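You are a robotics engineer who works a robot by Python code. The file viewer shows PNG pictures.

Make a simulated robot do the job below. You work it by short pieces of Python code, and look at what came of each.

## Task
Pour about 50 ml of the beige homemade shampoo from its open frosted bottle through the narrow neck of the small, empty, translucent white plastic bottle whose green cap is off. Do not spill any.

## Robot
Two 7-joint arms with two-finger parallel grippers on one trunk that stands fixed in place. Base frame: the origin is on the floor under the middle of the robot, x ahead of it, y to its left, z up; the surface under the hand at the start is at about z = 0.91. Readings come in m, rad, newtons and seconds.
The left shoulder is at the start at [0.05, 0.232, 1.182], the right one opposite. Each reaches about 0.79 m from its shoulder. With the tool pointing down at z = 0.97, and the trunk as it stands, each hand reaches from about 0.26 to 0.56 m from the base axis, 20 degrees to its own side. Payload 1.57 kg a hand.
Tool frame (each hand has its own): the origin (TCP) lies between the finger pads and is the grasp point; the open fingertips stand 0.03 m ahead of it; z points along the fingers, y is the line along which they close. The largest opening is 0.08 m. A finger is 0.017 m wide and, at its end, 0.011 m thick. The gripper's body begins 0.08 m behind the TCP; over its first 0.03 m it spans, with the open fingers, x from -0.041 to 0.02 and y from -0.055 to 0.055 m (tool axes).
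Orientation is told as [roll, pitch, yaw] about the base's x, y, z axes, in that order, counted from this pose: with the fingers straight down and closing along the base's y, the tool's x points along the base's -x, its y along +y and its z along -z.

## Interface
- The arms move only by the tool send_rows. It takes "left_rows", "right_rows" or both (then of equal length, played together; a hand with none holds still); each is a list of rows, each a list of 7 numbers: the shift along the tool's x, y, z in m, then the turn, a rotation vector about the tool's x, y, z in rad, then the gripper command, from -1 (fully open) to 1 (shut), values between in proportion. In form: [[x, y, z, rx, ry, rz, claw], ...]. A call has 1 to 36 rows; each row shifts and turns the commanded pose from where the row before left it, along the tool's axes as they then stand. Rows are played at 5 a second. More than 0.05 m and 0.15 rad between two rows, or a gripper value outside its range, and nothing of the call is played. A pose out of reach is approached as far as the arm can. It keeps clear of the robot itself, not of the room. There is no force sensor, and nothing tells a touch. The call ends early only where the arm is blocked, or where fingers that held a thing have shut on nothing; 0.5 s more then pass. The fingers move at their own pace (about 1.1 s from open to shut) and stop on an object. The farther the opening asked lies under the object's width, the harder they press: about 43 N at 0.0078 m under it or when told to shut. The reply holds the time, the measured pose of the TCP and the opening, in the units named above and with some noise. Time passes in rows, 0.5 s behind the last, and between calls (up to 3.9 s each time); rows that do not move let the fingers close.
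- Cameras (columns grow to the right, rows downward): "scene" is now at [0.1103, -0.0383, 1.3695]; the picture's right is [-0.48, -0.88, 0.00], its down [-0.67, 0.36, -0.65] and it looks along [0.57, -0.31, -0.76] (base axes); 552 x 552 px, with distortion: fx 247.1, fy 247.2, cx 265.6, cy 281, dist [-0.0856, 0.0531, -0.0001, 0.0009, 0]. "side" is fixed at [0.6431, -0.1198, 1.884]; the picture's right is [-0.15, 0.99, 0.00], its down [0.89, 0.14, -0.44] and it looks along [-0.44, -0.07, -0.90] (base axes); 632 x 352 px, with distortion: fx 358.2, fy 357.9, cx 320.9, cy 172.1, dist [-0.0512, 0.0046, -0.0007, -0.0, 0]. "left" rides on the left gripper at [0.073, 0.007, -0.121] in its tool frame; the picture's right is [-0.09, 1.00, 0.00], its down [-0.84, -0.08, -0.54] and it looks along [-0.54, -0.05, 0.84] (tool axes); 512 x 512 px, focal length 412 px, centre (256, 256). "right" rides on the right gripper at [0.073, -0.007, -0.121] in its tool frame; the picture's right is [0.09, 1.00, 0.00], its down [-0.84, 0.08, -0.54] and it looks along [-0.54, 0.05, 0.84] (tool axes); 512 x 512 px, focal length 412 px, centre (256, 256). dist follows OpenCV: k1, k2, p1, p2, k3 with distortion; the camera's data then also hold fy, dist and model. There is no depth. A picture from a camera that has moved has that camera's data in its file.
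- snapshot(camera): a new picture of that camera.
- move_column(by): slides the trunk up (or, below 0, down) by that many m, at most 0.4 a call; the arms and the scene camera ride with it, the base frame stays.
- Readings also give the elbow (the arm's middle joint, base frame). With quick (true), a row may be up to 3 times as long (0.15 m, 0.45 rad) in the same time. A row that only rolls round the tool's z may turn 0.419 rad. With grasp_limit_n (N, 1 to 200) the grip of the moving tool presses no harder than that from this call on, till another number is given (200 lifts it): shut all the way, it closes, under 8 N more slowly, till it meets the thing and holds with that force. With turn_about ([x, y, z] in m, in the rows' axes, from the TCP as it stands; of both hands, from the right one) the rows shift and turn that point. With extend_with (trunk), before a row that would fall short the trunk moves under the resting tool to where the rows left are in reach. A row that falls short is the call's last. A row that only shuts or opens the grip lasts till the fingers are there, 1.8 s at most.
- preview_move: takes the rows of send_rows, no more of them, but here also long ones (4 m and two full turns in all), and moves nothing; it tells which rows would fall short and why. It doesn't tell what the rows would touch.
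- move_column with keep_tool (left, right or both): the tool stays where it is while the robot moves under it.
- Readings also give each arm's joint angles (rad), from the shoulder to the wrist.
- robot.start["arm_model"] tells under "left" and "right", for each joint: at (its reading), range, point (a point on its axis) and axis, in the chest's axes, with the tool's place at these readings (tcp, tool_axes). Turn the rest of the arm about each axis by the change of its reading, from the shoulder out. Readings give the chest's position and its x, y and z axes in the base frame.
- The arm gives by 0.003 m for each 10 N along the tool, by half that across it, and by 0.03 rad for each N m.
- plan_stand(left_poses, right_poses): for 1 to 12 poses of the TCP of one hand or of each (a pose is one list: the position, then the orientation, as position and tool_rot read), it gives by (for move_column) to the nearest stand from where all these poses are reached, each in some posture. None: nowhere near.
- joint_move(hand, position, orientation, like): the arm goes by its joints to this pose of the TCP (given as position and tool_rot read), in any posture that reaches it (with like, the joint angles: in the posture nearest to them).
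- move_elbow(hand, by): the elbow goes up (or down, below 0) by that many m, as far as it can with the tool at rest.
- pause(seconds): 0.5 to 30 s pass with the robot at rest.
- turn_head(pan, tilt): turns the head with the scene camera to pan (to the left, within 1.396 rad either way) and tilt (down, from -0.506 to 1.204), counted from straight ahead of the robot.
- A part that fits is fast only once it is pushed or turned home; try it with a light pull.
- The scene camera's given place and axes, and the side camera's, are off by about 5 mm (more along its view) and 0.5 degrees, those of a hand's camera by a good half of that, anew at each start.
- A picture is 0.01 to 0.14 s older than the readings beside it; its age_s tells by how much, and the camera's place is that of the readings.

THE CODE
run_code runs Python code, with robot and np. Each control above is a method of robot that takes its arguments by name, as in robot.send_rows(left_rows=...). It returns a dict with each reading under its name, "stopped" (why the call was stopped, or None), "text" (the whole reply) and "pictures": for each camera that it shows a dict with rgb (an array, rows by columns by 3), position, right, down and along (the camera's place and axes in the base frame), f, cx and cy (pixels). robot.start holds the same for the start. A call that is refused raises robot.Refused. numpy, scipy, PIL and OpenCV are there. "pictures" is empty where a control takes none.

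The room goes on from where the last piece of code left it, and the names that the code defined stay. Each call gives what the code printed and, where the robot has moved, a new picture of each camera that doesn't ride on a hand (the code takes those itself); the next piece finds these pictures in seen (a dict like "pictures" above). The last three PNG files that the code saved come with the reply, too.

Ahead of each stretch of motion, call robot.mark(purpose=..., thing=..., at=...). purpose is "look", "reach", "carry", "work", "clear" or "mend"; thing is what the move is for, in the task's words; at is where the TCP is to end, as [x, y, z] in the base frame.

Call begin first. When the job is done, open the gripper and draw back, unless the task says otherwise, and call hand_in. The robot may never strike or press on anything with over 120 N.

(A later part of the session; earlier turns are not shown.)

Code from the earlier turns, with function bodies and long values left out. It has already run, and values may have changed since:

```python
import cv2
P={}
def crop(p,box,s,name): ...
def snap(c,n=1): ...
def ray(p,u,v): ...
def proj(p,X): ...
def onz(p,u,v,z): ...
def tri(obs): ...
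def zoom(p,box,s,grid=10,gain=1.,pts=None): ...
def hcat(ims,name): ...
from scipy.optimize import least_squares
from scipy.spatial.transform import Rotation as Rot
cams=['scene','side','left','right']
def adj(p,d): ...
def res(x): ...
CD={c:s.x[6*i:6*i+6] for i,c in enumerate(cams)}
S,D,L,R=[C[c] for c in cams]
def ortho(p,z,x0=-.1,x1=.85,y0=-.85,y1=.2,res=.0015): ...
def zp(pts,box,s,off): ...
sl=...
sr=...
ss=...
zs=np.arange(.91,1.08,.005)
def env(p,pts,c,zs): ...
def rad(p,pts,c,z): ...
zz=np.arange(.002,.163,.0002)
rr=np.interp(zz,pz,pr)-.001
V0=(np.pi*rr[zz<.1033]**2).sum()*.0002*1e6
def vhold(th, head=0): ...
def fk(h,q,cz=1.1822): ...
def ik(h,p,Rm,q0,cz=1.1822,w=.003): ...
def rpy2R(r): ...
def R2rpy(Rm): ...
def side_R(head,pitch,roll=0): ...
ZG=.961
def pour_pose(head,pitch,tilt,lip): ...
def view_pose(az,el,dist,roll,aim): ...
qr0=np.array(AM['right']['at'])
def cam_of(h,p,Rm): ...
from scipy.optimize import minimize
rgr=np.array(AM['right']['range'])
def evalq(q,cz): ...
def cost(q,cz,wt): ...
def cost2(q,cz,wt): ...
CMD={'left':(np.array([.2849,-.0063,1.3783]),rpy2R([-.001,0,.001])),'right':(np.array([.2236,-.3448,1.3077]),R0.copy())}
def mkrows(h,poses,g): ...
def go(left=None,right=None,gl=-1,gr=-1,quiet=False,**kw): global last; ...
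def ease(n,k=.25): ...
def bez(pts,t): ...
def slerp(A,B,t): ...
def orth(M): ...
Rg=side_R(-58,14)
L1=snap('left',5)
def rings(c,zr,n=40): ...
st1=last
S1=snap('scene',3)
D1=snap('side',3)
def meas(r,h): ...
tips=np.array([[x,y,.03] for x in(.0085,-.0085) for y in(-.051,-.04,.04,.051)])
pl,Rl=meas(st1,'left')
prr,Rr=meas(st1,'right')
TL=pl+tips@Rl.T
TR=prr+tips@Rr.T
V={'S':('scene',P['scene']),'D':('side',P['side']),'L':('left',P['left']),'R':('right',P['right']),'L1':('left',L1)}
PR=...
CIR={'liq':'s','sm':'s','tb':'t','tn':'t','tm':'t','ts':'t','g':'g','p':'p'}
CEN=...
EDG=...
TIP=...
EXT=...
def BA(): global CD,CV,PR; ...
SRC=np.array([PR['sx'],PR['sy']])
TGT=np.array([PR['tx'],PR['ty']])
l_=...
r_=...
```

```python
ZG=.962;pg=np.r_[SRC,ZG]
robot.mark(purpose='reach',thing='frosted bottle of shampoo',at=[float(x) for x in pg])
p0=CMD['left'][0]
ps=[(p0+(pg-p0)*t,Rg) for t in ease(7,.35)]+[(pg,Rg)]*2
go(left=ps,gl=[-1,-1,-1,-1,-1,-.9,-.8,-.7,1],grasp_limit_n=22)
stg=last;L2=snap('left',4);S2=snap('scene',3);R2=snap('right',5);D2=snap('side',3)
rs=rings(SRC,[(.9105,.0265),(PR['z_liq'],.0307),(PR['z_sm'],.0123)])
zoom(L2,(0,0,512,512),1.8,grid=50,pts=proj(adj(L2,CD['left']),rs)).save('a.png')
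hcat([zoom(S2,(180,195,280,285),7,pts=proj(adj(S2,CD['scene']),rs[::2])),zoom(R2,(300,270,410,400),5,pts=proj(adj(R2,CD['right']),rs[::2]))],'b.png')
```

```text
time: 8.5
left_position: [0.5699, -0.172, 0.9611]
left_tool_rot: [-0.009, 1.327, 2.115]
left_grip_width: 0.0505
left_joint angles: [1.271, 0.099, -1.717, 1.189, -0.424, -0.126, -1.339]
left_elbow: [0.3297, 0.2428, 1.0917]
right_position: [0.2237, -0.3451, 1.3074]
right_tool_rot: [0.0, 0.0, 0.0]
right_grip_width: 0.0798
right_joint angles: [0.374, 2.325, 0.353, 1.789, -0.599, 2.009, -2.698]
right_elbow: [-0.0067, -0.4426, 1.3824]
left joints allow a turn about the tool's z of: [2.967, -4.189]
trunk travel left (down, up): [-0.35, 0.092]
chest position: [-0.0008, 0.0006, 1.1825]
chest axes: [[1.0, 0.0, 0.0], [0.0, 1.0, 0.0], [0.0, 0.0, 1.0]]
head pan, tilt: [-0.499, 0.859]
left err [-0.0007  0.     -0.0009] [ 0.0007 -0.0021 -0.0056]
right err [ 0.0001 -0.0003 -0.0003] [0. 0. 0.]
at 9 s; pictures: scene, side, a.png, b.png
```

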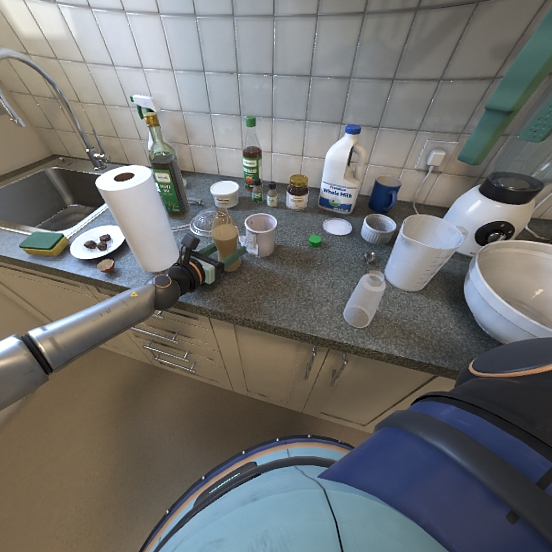

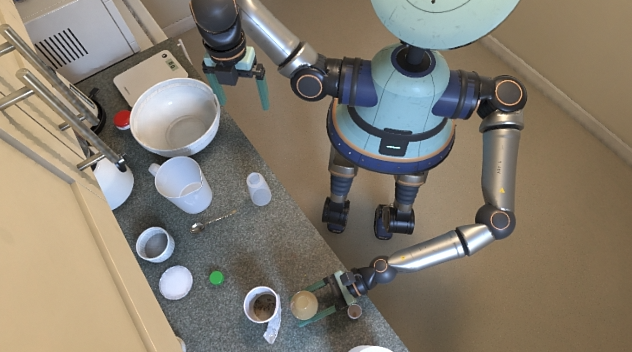

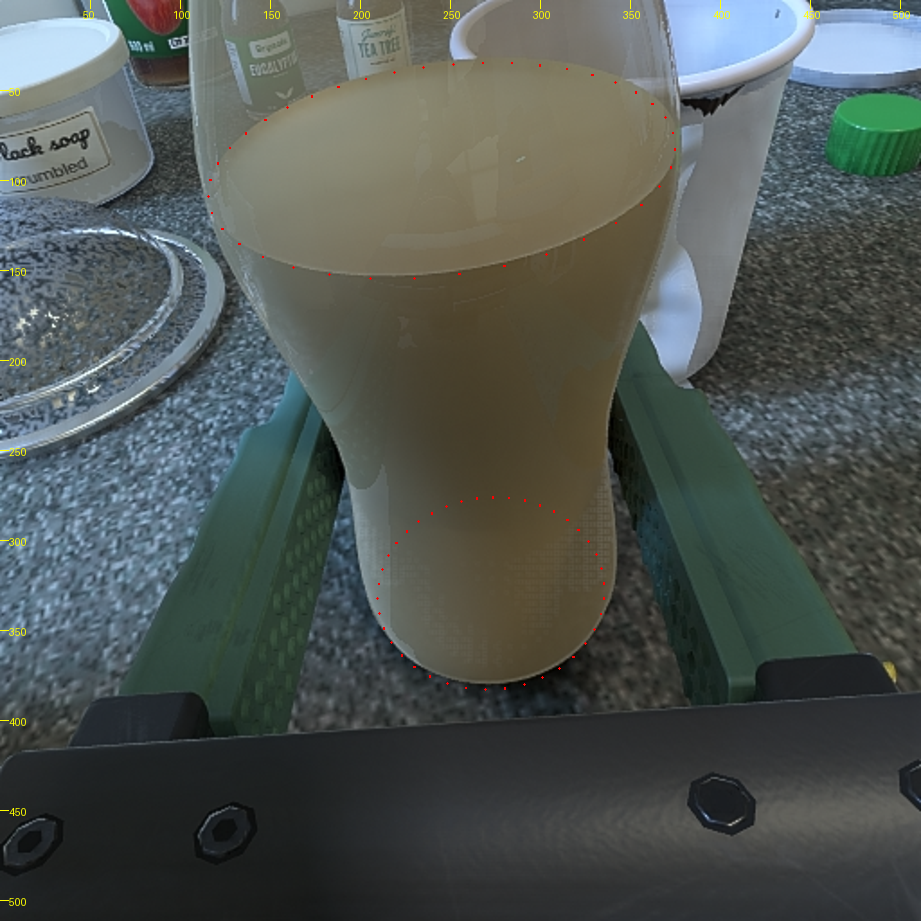

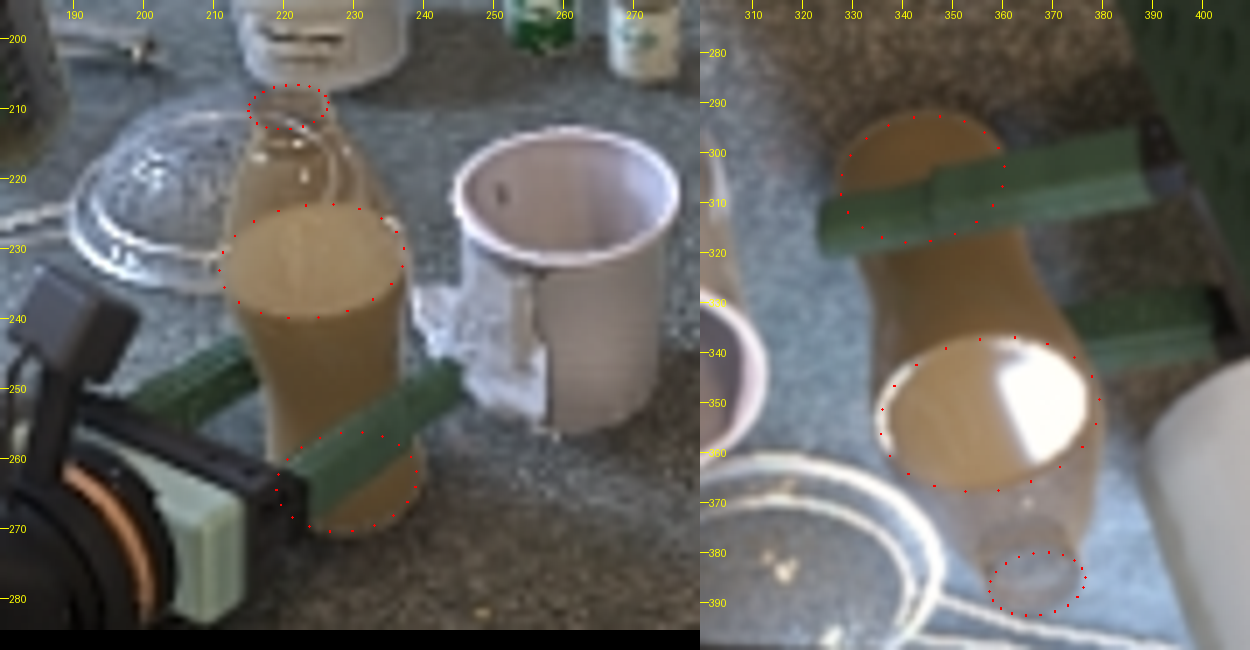

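```python
key=np.array([[TGT[0]+r*np.cos(a),TGT[1]+r*np.sin(a),z] for z,r in((.91,.03),(.96,.03),(1.02,.024),(1.085,.014)) for a in np.arange(8)*np.pi/4])
def cost3(q,wt):
    p,Rm,pts,c,vis,sens,hp=evalq(q,1.1824);v=np.r_[TGT,1.05]-c['position'];sm=.4125*np.linalg.norm(v[:2])/(v@v)
    dm=np.linalg.norm(hp-np.r_[TGT,1.07],axis=1).min()
    return -sens-.4*sm+wt*np.sum((q-qr0)**2)+1e-3*max(0,22-vis)**2+600*max(0,1.11-hp[:,2].min())**2+600*max(0,.105-dm)**2+300*max(0,1.17-pts[3,2])**2+300*max(0,1.16-pts[5,2])**2+100*max(0,.12-c['position'][0])**2+100*max(0,c['position'][1]+.5)**2
sols=[]
for wt in (.08,.05,.03):
    s=minimize(cost3,np.array([1.47,2.38,-1.32,1.79,-.32,1.59,-2.8]),args=(wt,),bounds=[(a+.15,b-.15) for a,b in rgr],method='SLSQP')
    q=s.x;p,Rm,pts,c,vis,sens,hp=evalq(q,1.1824);sols.append(q)
    print(wt,np.round(q,2),'sens',round(sens,2),'vis',round(vis),'tcp',np.round(p,3),'z',np.round(Rm[:,2],2),'cam',np.round(c['position'],3),'elb',np.round(pts[3],3),'wr',np.round(pts[5],3),proj(c,[np.r_[TGT,.91],np.r_[TGT,1.047]]).round().ravel(),'minz',hp[:,2].min())
    rp=[(CMD['right'][0]+(p-CMD['right'][0])*t,slerp(CMD['right'][1],orth(Rm),t)) for t in ease(16)]
    print(robot.preview_move(right_rows=mkrows('right',rp,-1))['text'])
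    qq=qr0
    for a,b in rp:qq,e=ik('right',a,b,qq)
    print('  follow',np.round(qq,2),e,fk('right',qq)[2][3])
```

```text
0.08 [ 0.37  1.84 -0.47  1.2  -0.27  1.86 -2.85] sens 0.62 vis 21 tcp [ 0.314 -0.486  1.161] z [ 0.14  0.86 -0.49] cam [ 0.231 -0.567  1.242] elb [ 0.041 -0.518  1.255] wr [ 0.285 -0.667  1.264] [ 58. 103. 175.  61.] minz 1.1069005824804865
every row is in reach
  follow [ 0.63  1.74 -0.54  1.2  -0.41  1.9  -2.73] 6.077020690454535e-07 [ 0.0407 -0.5242  1.2238]
0.05 [ 0.52  1.89 -0.74  1.19 -0.14  1.86 -2.85] sens 0.66 vis 21 tcp [ 0.295 -0.503  1.158] z [ 0.21  0.89 -0.41] cam [ 0.207 -0.582  1.235] elb [ 0.023 -0.516  1.259] wr [ 0.25  -0.689  1.245] [ 56. 129. 172.  77.] minz 1.106139950273882
every row is in reach
  follow [ 0.77  1.82 -0.83  1.19 -0.26  1.88 -2.74] 8.134946205549437e-07 [ 0.0193 -0.5212  1.233 ]
0.03 [ 0.82  1.94 -1.05  1.21 -0.1   1.86 -2.85] sens 0.69 vis 21 tcp [ 0.266 -0.517  1.158] z [ 0.3   0.89 -0.34] cam [ 0.169 -0.594  1.226] elb [-0.008 -0.513  1.25 ] wr [ 0.203 -0.704  1.229] [ 53. 141. 173.  90.] minz 1.1064058933294965
every row is in reach
  follow [ 0.95  1.91 -1.1   1.21 -0.16  1.86 -2.8 ] 9.671008531635225e-07 [-0.011  -0.5157  1.2366]
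at 9 s; pictures: scene, side
```

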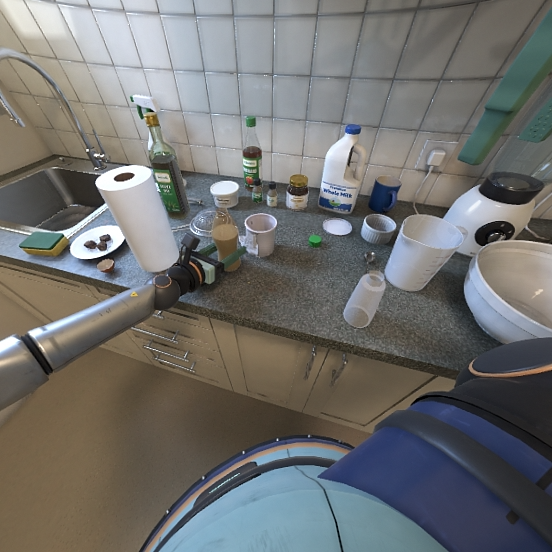

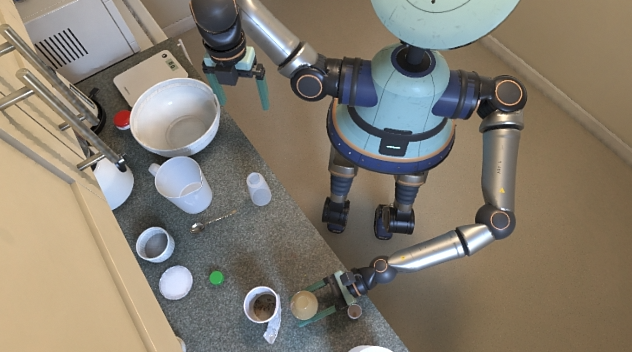

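```python
def cost4(q,wt):
    p,Rm,pts,c,vis,sens,hp=evalq(q,1.1824);v=np.r_[TGT,1.05]-c['position'];sm=.4125*np.linalg.norm(v[:2])/(v@v)
    dm=np.linalg.norm(hp-np.r_[TGT,1.07],axis=1).min();db=np.linalg.norm(np.vstack([hp,pts[3:]])[:,:2]-[.32,-.83],axis=1).min()
    return -sens-.6*sm+wt*np.sum((q-qr0)**2)+1e-3*max(0,24-vis)**2+900*max(0,1.105-hp[:,2].min())**2+900*max(0,.11-dm)**2+300*max(0,1.17-pts[3,2])**2+300*max(0,1.16-pts[5,2])**2+300*max(0,.09-c['position'][0])**2+300*max(0,.27-db)**2
s=minimize(cost4,np.array([1.47,2.38,-1.32,1.79,-.32,1.59,-2.8]),args=(.04,),bounds=[(a+.12,b-.12) for a,b in rgr],method='SLSQP')
qv=s.x;pv,Rv,pts,c,vis,sens,hp=evalq(qv,1.1824);Rv=orth(Rv)
print(np.round(qv,2),'sens',round(sens,2),'vis',round(vis),'tcp',np.round(pv,3),'z',np.round(Rv[:,2],2),'cam',np.round(c['position'],3),'elb',np.round(pts[3],3),'wr',np.round(pts[5],3),proj(c,[np.r_[TGT,.91],np.r_[TGT,1.047]]).round().ravel(),hp)
rp=[(CMD['right'][0]+(pv-CMD['right'][0])*t,slerp(CMD['right'][1],Rv,t)) for t in ease(16)]
print(robot.preview_move(right_rows=mkrows('right',rp,-1))['text'])
qq=qr0
for a,b in rp[1::2]:qq,e=ik('right',a,b,qq);print(np.round(qq,2),round(e,4),fk('right',qq)[2][3],fk('right',qq)[2][5])
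# bottle in tool
pm,Rm_=meas(stg,'left');MT=Rm_.T@(np.r_[SRC,PR['z_sm']]-pm);print('mouth in tool',MT,Rg.T@[0,0,PR['z_sm']-ZG])
HEAD=-78;h_=np.radians(HEAD);AX=np.array([np.cos(h_),np.sin(h_),0]);RT=np.array([np.sin(h_),-np.cos(h_),0]);UP=np.array([0,0,1.])
LIPT=MT+[0,.0122,0];MOUTH=np.r_[TGT,PR['z_tm']]
def ppose(tilt,back,up,lat=0,head=HEAD):
    h=np.radians(head);Rm=Rot.from_rotvec(np.array([np.cos(h),np.sin(h),0])*np.radians(tilt)).as_matrix()@side_R(head,14)
    return MOUTH-RT*back+UP*up+AX*lat-Rm@LIPT,Rm
pe,Re=ppose(62,.012,.028);print(pe)
carry=[]
for t in ease(30,.2):
    u=np.clip((t-.3)/.7,0,1);u=u*u*(1.6-.6*u);hd=-58+(HEAD+58)*np.clip((t-.1)/.8,0,1)
    carry.append((bez([pg,pg+[-.005,.008,.11],[.47,-.25,1.09],pe],t),ppose(62*u,0,0,head=hd)[1]))
for p,Rm in carry[::3]+carry[-1:]:print(np.round(p,3),'lip',np.round(p+Rm@LIPT-MOUTH,3))
mkrows('left',carry,1)
print(robot.preview_move(left_rows=mkrows('left',carry+[ppose(a,.004,.012) for a in (68,74,80,86,90)],1))['text'])
```

```text
[ 1.65  2.29 -1.29  1.88 -0.52  1.58 -2.88] sens 0.73 vis 23 tcp [ 0.212 -0.443  1.16 ] z [ 0.49  0.71 -0.52] cam [ 0.089 -0.495  1.209] elb [-0.129 -0.466  1.174] wr [ 0.11  -0.592  1.268] [ 59.  64. 199. 122.] [[ 0.2355 -0.3976  1.1871]
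 [ 0.2166 -0.4467  1.102 ]
 [ 0.0679 -0.477   1.2114]
 [ 0.2068 -0.5203  1.2054]
 [ 0.184  -0.4704  1.2523]
 [ 0.1613 -0.5293  1.1502]]
every row is in reach
[ 0.41  2.28  0.32  1.8  -0.6   2.   -2.68] 0.0 [-0.011  -0.4505  1.3711] [ 0.2198 -0.3575  1.5113]
[ 0.54  2.16  0.21  1.84 -0.62  1.96 -2.61] 0.0 [-0.0188 -0.4749  1.3353] [ 0.2076 -0.3946  1.4899]
[ 0.83  2.04 -0.08  1.89 -0.64  1.91 -2.57] 0.0 [-0.0346 -0.4948  1.2869] [ 0.1896 -0.4423  1.456 ]
[ 1.1   2.12 -0.47  1.92 -0.6   1.79 -2.67] 0.0 [-0.0713 -0.4886  1.2636] [ 0.1701 -0.4867  1.4163]
[ 1.27  2.21 -0.77  1.92 -0.55  1.67 -2.79] 0.0 [-0.1016 -0.4774  1.245 ] [ 0.1499 -0.527   1.3712]
[ 1.38  2.28 -1.03  1.91 -0.49  1.59 -2.89] 0.0 [-0.1227 -0.4673  1.2265] [ 0.1295 -0.5622  1.3215]
[ 1.45  2.32 -1.2   1.89 -0.44  1.54 -2.97] 0.0 [-0.1335 -0.4613  1.2121] [ 0.1145 -0.5849  1.2818]
[ 1.47  2.33 -1.26  1.88 -0.43  1.53 -2.99] 0.0 [-0.1363 -0.4597  1.2072] [ 0.1096 -0.5917  1.2682]
mouth in tool [ 0.108  -0.0008 -0.0265] [ 0.1071  0.     -0.0267]
[ 0.3969 -0.3288  1.0311]
[ 0.571 -0.172  0.963] lip [0.277 0.175 0.029]
[ 0.569 -0.172  0.979] lip [0.276 0.175 0.045]
[ 0.561 -0.175  1.009] lip [0.268 0.172 0.075]
[ 0.546 -0.186  1.035] lip [0.252 0.161 0.101]
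[ 0.525 -0.204  1.053] lip [0.227 0.142 0.118]
[ 0.501 -0.226  1.062] lip [0.188 0.116 0.124]
[ 0.473 -0.251  1.064] lip [0.14  0.086 0.118]
[ 0.444 -0.28   1.058] lip [0.088 0.054 0.096]
[ 0.416 -0.308  1.045] lip [0.041 0.025 0.06 ]
[ 0.4   -0.325  1.033] lip [0.016 0.006 0.034]
[ 0.397 -0.329  1.031] lip [0.012 0.002 0.028]
every row is in reach
at 9 s; pictures: scene, side
```

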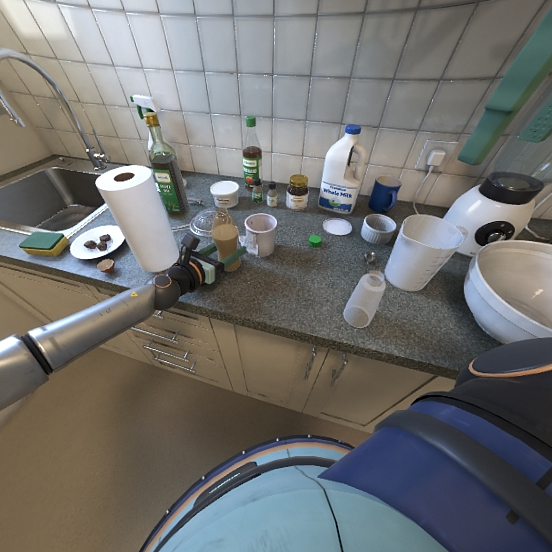

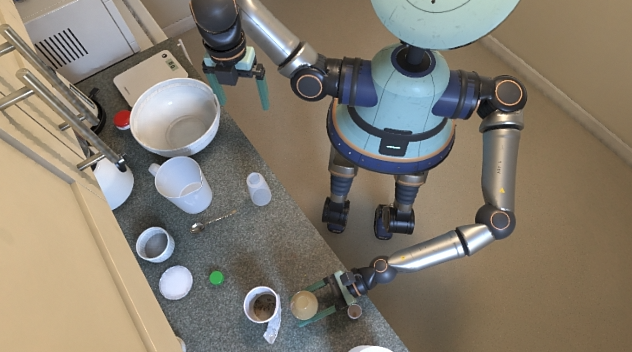

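```python
robot.mark(purpose='look',thing='neck and fill level of the small white plastic bottle',at=[float(x) for x in pv])
go(right=rp,gr=-1)
R3=snap('right',6);print({k:v for k,v in R3.items() if k!='rgb'})
trs=lambda:rings([PR['tx'],PR['ty']],[(PR['z_'+n],PR['r_'+n]) for n in('tb','ts','tn','tm')],24)
zoom(R3,(0,0,512,512),1.6,grid=50).save('a.png')
zoom(R3,(10,10,250,180),6,grid=10,pts=proj(adj(R3,CD['right']),trs())).save('b.png')
```

```text
time: 12.2
left_position: [0.5699, -0.1722, 0.961]
left_tool_rot: [-0.013, 1.327, 2.112]
left_grip_width: 0.0505
left_joint angles: [1.29, 0.101, -1.731, 1.199, -0.41, -0.131, -1.33]
left_elbow: [0.3308, 0.2404, 1.0926]
right_position: [0.2128, -0.4433, 1.1599]
right_tool_rot: [1.03, -0.107, -0.543]
right_grip_width: 0.0798
right_joint angles: [1.71, 2.271, -1.293, 1.873, -0.541, 1.609, -2.827]
right_elbow: [-0.124, -0.4711, 1.1594]
right joints allow a turn about the tool's z of: [6.283, -0.524]
trunk travel left (down, up): [-0.35, 0.092]
chest position: [-0.0003, -0.0004, 1.177]
chest axes: [[1.0, 0.0, 0.0001], [0.0, 1.0, 0.0], [-0.0001, 0.0, 1.0]]
head pan, tilt: [-0.499, 0.859]
left err [-0.0007 -0.0002 -0.001 ] [ 0.0012 -0.003  -0.0047]
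right err [ 0.0013  0.0001 -0.0001] [ 0.0024 -0.0038 -0.0035]
{'position': array([ 0.0891, -0.4949,  1.209 ]), 'right': array([0.1115, 0.5326, 0.839 ]), 'down': array([ 0.4607, -0.7758,  0.4313]), 'along': array([ 0.8806,  0.3385, -0.3319]), 'f': 412.5, 'cx': 256.0, 'cy': 256.0, 'age_s': 0.038, 'std': np.float64(3.1799963624583327)}
at 12 s; pictures: scene, side, a.png, b.png
```

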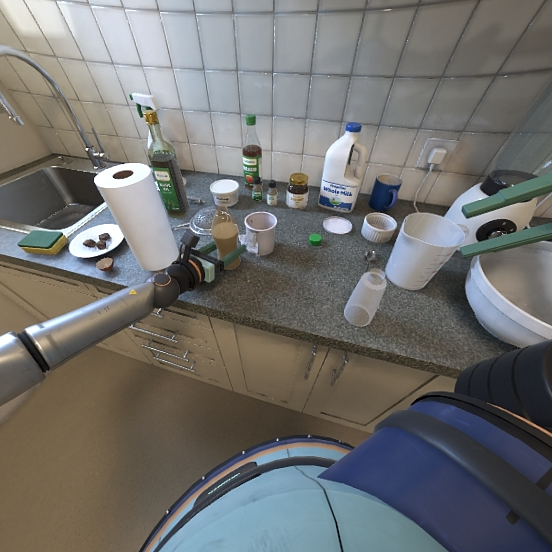

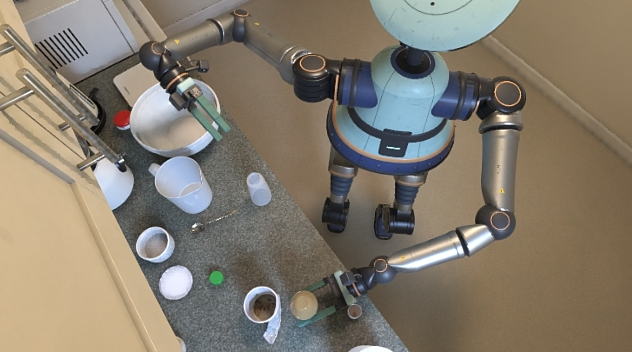

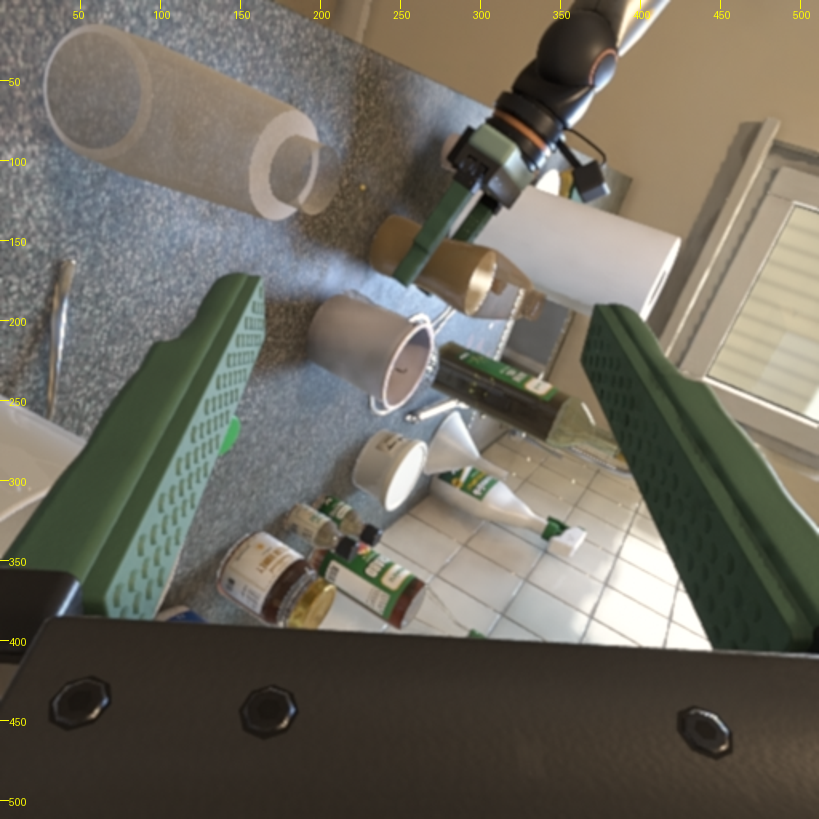

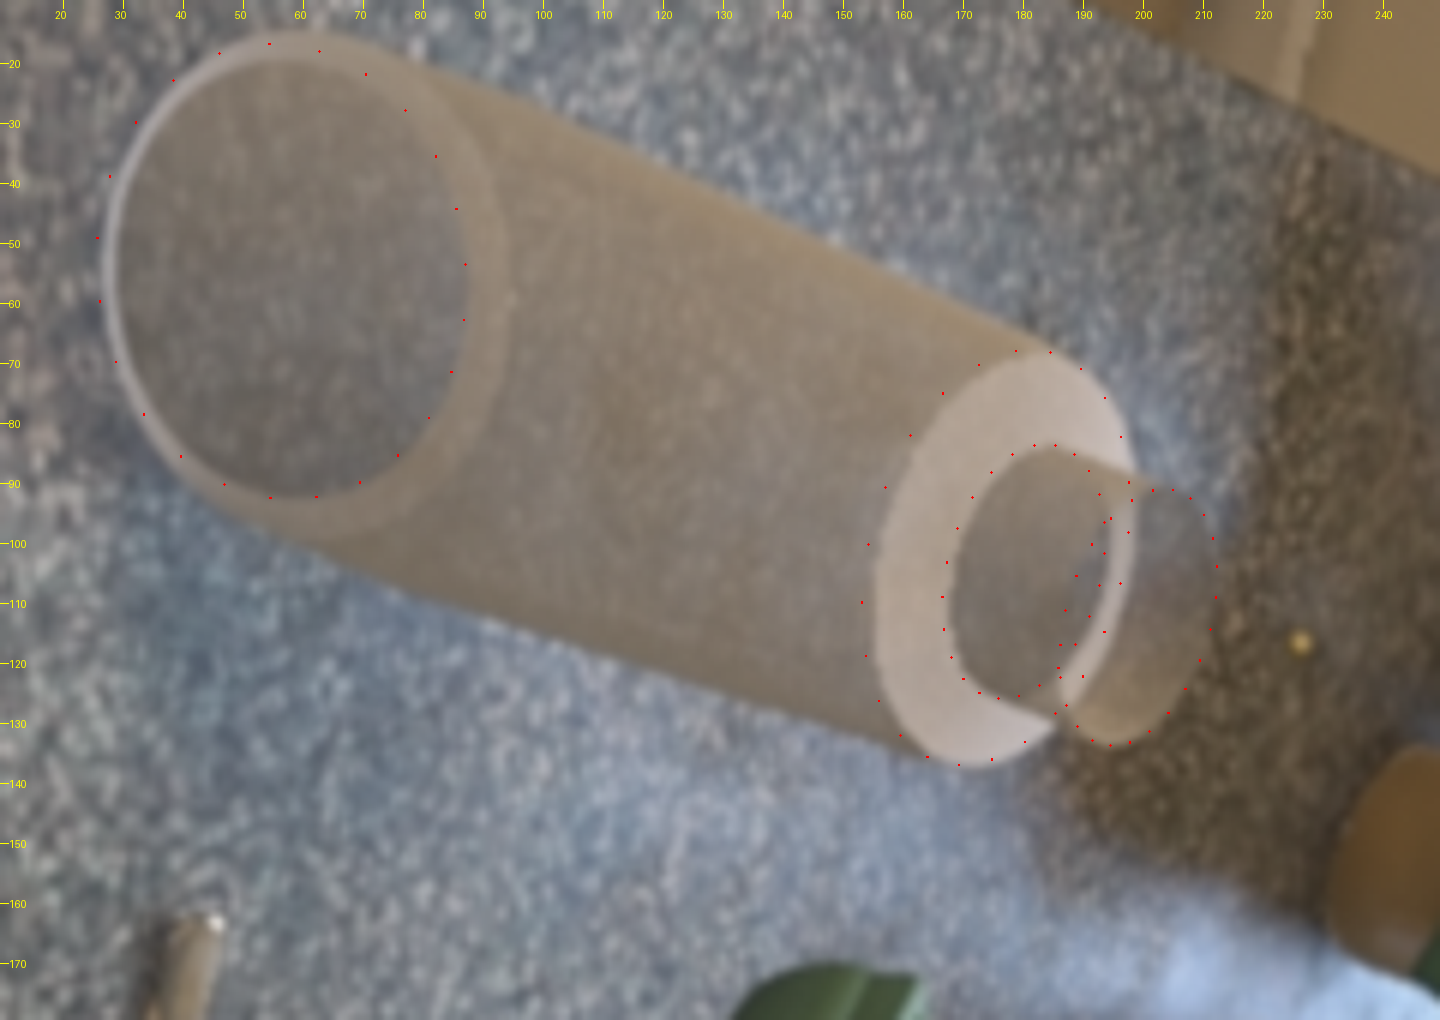

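```python
V['R3']=('right',R3)
EDG+=[('R3','tb',zp([(118,260),(160,125),(290,60),(420,130),(468,290),(420,440),(300,498),(170,430)],(10,10),6,0)),
('R3','ts',zp([(875,610),(920,440),(1040,353),(1125,430),(1132,560),(975,768),(895,715)],(10,10),6,0)),
('R3','tn',zp([(952,600),(985,490),(1050,444),(1112,545),(1075,660),(975,685)],(10,10),6,0)),
('R3','tm',zp([(1170,487),(1216,550),(1198,670),(1115,746),(1070,715)],(10,10),6,0))]
BA()
TGT=np.array([PR['tx'],PR['ty']]);MOUTH=np.r_[TGT,PR['z_tm']]
pe,Re=ppose(60,.012,.028)
carry=[]
for t in ease(30,.2):
    u=np.clip((t-.33)/.67,0,1);u=u*u*(1.8-.8*u);hd=-58+(HEAD+58)*np.clip((t-.1)/.8,0,1)
    carry.append((bez([pg,pg+[-.008,.012,.11],[.45,-.215,1.08],pe],t),ppose(60*u,0,0,head=hd)[1]))
assert np.linalg.norm(MOUTH-[.2839,-.3532,1.0452])<.004
robot.mark(purpose='carry',thing='frosted bottle of shampoo',at=[float(x) for x in pe])
go(left=carry,gl=1)
def lookat(p,X,f,W,H):
    al=X-p['position'];al/=np.linalg.norm(al);rt=np.cross(al,UP);rt/=np.linalg.norm(rt);dn=np.cross(al,rt)
    u,v=np.meshgrid(np.arange(W)-W/2,np.arange(H)-H/2);d=al+u[...,None]/f*rt+v[...,None]/f*dn
    uv=proj(p,p['position']+d.reshape(-1,3)).astype(np.float32)
    return dict(rgb=cv2.remap(p['rgb'],uv[:,0].reshape(H,W),uv[:,1].reshape(H,W),cv2.INTER_CUBIC),position=p['position'],right=rt,down=dn,along=al,f=f,cx=W/2,cy=H/2)
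BAX=Rm_.T@UP
def srcring(r,ds=((0,.0123),(.012,.0125)),n=20):
    p,Rm=meas(r,'left');e1=np.array([0,1.,0]);e2=np.cross(BAX,e1)
    return np.array([p+Rm@(MT-BAX*d+rr_*(np.cos(a)*e1+np.sin(a)*e2)) for d,rr_ in ds for a in np.arange(n)*2*np.pi/n])
def show(n=4):
    global Rn,Sn,Ln
    Rn=adj(snap('right',n),CD['right']);Sn=adj(snap('scene',1),CD['scene']);Ln=adj(snap('left',1),CD['left'])
    X=np.vstack([srcring(last),rings(TGT,[(PR['z_tm'],PR['r_tm'])],24)])
    a=lookat(Rn,MOUTH+[0,0,.01],2200,700,700);b=lookat(Sn,MOUTH+[.01,0,.01],3200,700,700)
    hcat([zoom(a,(0,0,700,700),1,grid=50),zoom(b,(0,0,700,700),1,grid=50)],'a.png')
    hcat([zoom(a,(0,0,700,700),1,grid=50,pts=proj(a,X)),zoom(b,(0,0,700,700),1,grid=50,pts=proj(b,X))],'b.png')
    hcat([zoom(Ln,(0,0,512,512),1.5,grid=50),zoom(Rn,(0,0,512,512),1.5,grid=50)],'c.png')
    return a,b
va,vb=show()
```

```text
S g [0.1 0.1]; D g [0.1 0.2]; L g [ 0.3 -0.4]; R g [-0.2  0. ]; L1 g [-0.  -0.2]; S p [ 0.  -0.4]; D p [-0.6 -0.2]; S sm [-0.  -0.1]; L sm [-0.1  0.1]; R sm [-0.1 -0.2]; D sm [0.2 0.2]; D tb [-0.4 -0.3]; S tn [-0.3  0.1]; D tn [0.2 0.5]; S tm [ 0.1 -0.2]; D tm [ 0.  -0.4]; R tm [ 0.3 -1.8]; L liq [-0.9  0.2 -0.7  0.4]; L1 liq [ 0.2  0.5  0.3 -0.9  0.7  0.   0.3 -0.4]; S liq [-0.3  0.3 -0.6 -0.4]; R liq [-0.2  0.7 -1.7  0.4]; R tb [0.3 0.9 0.8]; S tb [0.3 0.1 0.3 0.5]; R ts [ 0.2  0.2  0.6 -0.1]; S ts [-0.4 -0.4 -0.6 -0.2]; R tn [-0.   0.2 -0.2 -0.3]; L sm [-0.3  0.1  0.2]; L1 p [-0.1  0.3 -0.1 -0.2  0.4 -0.3  0. ]; L p [0.1 0.3 0.  0. ]; R3 tb [-0.5 -0.1 -0.4  0.  -0.6 -0.  -0.   0.1]; R3 ts [-0.4  0.1  0.1 -0.1 -0.2  0.2 -0. ]; R3 tn [-0.3  0.2  0.4 -0.1  0.1 -0.1]; R3 tm [ 0.  -0.2  0.1 -0.   0.1]; S tip [ 0.2 -0.1]; S tip [-0.1  0.2]; S tip [-1.1 -0.1]; D tip [0.7 1.7]; D tip [ 0.  -1.1]; D tip [-0.7 -0.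 ]; D tip [ 1.  -0.3]; 
 50.76842879665131 {'scene': array([-0.0034, -0.0034,  0.0055,  0.0071, -0.0049, -0.0011]), 'side': array([ 0.0011,  0.0016,  0.0011, -0.0048, -0.0017,  0.0006]), 'left': array([-0.002 ,  0.0025,  0.004 ,  0.0009, -0.0017,  0.0034]), 'right': array([-0.0047,  0.0024,  0.0038, -0.0014,  0.0045,  0.0017])}
{'sx': 0.5707, 'sy': -0.172, 'tx': 0.2838, 'ty': -0.3529, 'gx': 0.5309, 'gy': -0.4164, 'px': 0.5566, 'py': -0.0509, 'z_liq': 1.014, 'r_liq': 0.0308, 'z_sm': 1.0725, 'r_sm': 0.0123, 'z_tb': 0.9118, 'r_tb': 0.0259, 'z_tn': 1.0299, 'r_tn': 0.0139, 'z_tm': 1.045, 'r_tm': 0.014, 'z_ts': 1.0269, 'r_ts': 0.0225, 'z_g': 0.9277, 'r_g': 0.017, 'z_p': 0.9335, 'r_p': 0.016, 'tipz': 0.0288, 'tipw': 0.0078}
time: 18.7
left_position: [0.3934, -0.3294, 1.0272]
left_tool_rot: [-1.434, 0.507, 0.492]
left_grip_width: 0.0505
left_joint angles: [1.613, -0.344, -2.049, 1.398, -0.358, -0.637, -1.97]
left_elbow: [0.3214, 0.1144, 1.177]
right_position: [0.2128, -0.4434, 1.1596]
right_tool_rot: [1.03, -0.105, -0.541]
right_grip_width: 0.0798
right_joint angles: [1.71, 2.272, -1.299, 1.874, -0.543, 1.607, -2.833]
right_elbow: [-0.1254, -0.468, 1.1586]
left joints allow a turn about the tool's z of: [1.222, -2.443]
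trunk travel left (down, up): [-0.346, 0.097]
chest position: [0.0003, -0.0006, 1.1789]
chest axes: [[1.0, 0.0, -0.0002], [0.0, 1.0, 0.0002], [0.0002, -0.0002, 1.0]]
head pan, tilt: [-0.499, 0.859]
left err [-0.0018 -0.0007 -0.    ] [-0.0017 -0.0004  0.0032]
right err [ 0.0013 -0.     -0.0004] [ 0.0034 -0.0021 -0.0015]
at 19 s; pictures: scene, side, a.png, b.png, c.png
```

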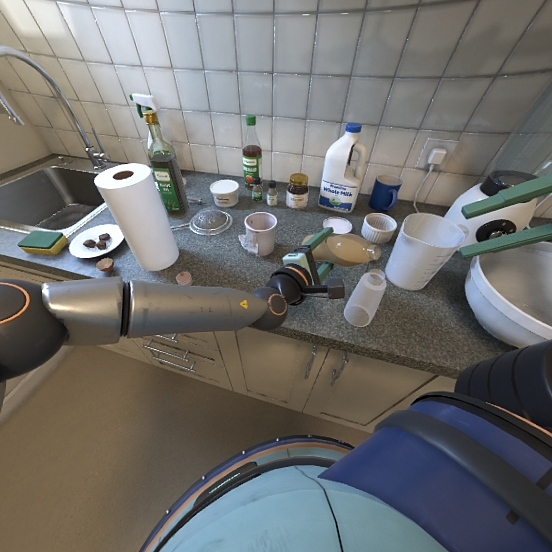

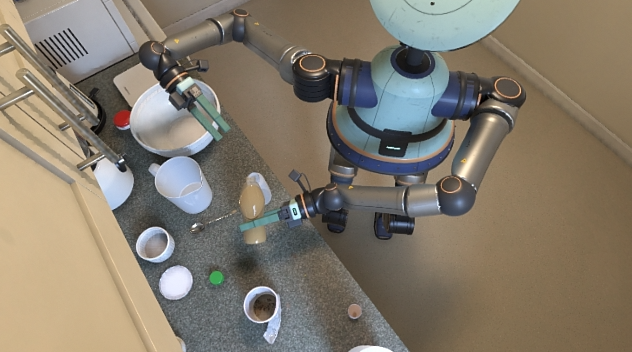

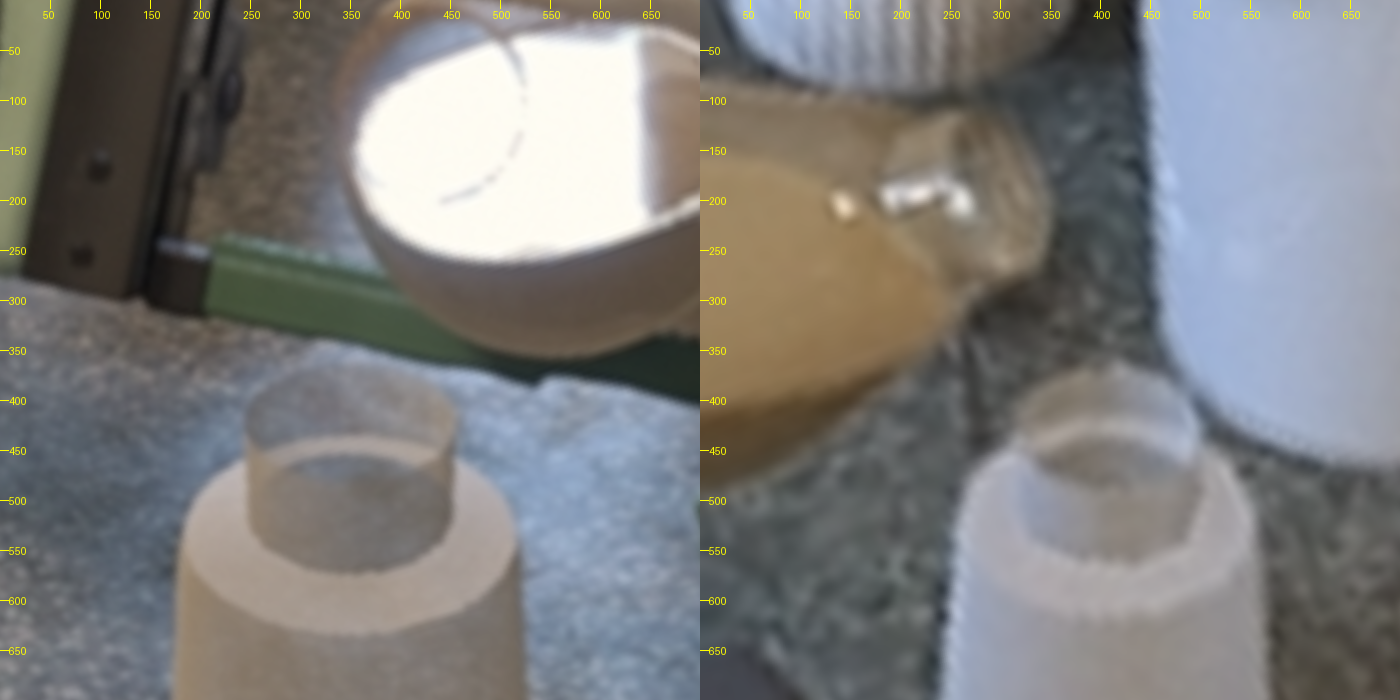

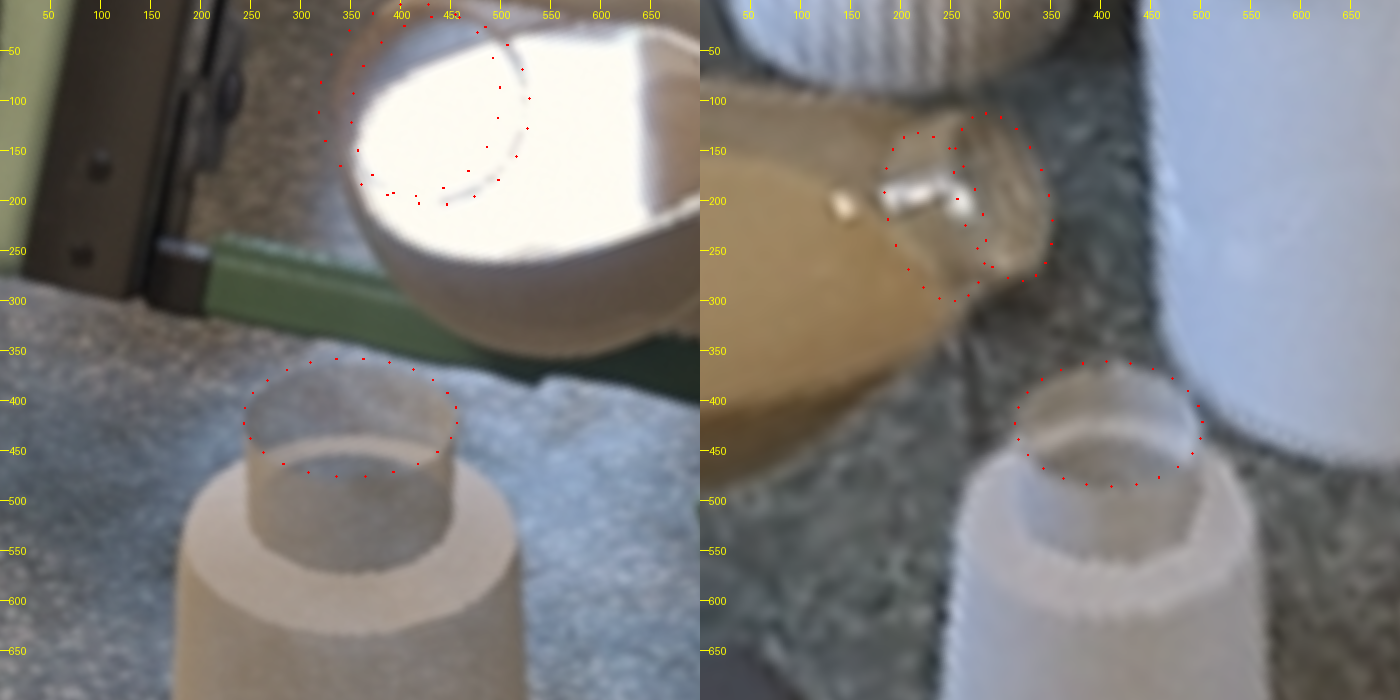

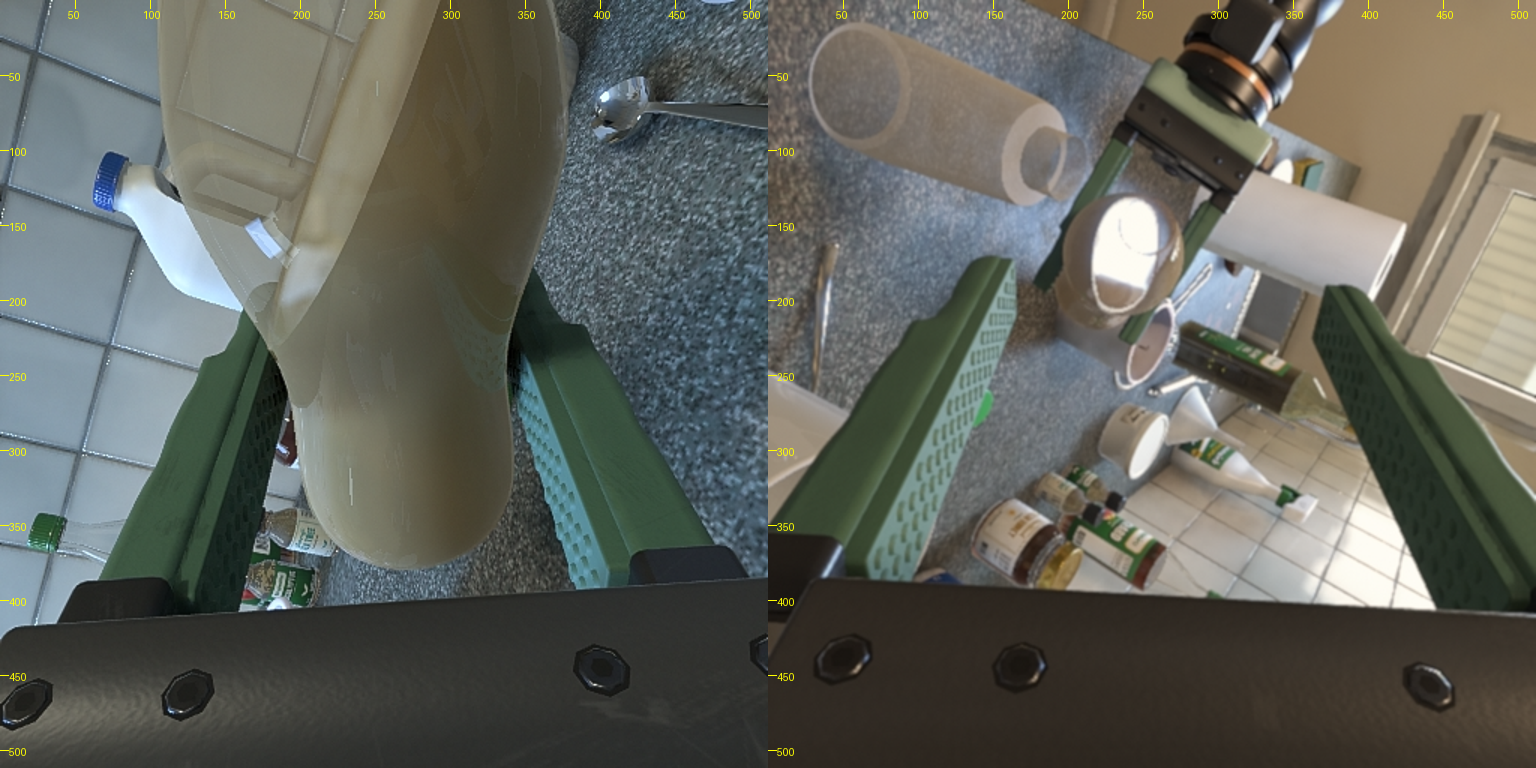

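```python
st60=last
Rn=adj(snap('right',16),CD['right']);Sn=adj(snap('scene',4),CD['scene']);Dn=adj(snap('side',4),CD['side'])
pm2,Rm2=meas(last,'left');Mc=pm2+Rm2@MT;print('lip',pm2+Rm2@LIPT-MOUTH,np.degrees(np.arccos((Rm2@BAX)[2])))
def liqline(r,zl):
    p,Rm=meas(r,'left');e1=np.array([0,1.,0]);e2=np.cross(BAX,e1);out=[]
    for z,rad_ in zip(zz[::12],rr[::12]):
        c=p+Rm@(MT-BAX*(.163-z));A=(Rm@e1)[2];t=(zl-c[2])/(A*rad_)
        if abs(t)<1:
            for s in(1,-1):out.append(c+rad_*Rm@(t*e1+s*np.sqrt(1-t*t)*e2))
    return np.array(out)
from scipy.optimize import brentq
hd_=brentq(lambda h:vhold(np.radians(60),h)-V0,-.05,.02);print(hd_)
LL=liqline(last,(pm2+Rm2@LIPT)[2]+hd_)
a=lookat(Rn,Mc,3000,600,600);b=lookat(Sn,Mc,4500,600,600);d=lookat(Dn,Mc,5000,500,600)
hcat([zoom(a,(0,0,600,600),1,grid=50),zoom(b,(0,0,600,600),1,grid=50),zoom(d,(0,0,500,600),1,grid=50)],'a.png')
X=srcring(last)
hcat([zoom(v,(0,0,v['rgb'].shape[1],600),1,grid=50,gain=1.4,pts=proj(v,X)) for v in(a,b,d)],'b.png')
a2=lookat(Rn,pm2+Rm2@MT*.6,1500,550,600);b2=lookat(Sn,pm2+Rm2@MT*.6,2000,600,600)
hcat([zoom(v,(0,0,v['rgb'].shape[1],v['rgb'].shape[0]),1,grid=50,pts=proj(v,LL)) for v in(a2,b2,Ln)],'c.png')
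```

```text
lip [0.0099 0.0016 0.028 ] 59.87715101826511
-0.01906872287486428
at 19 s; pictures: a.png, b.png, c.png
```

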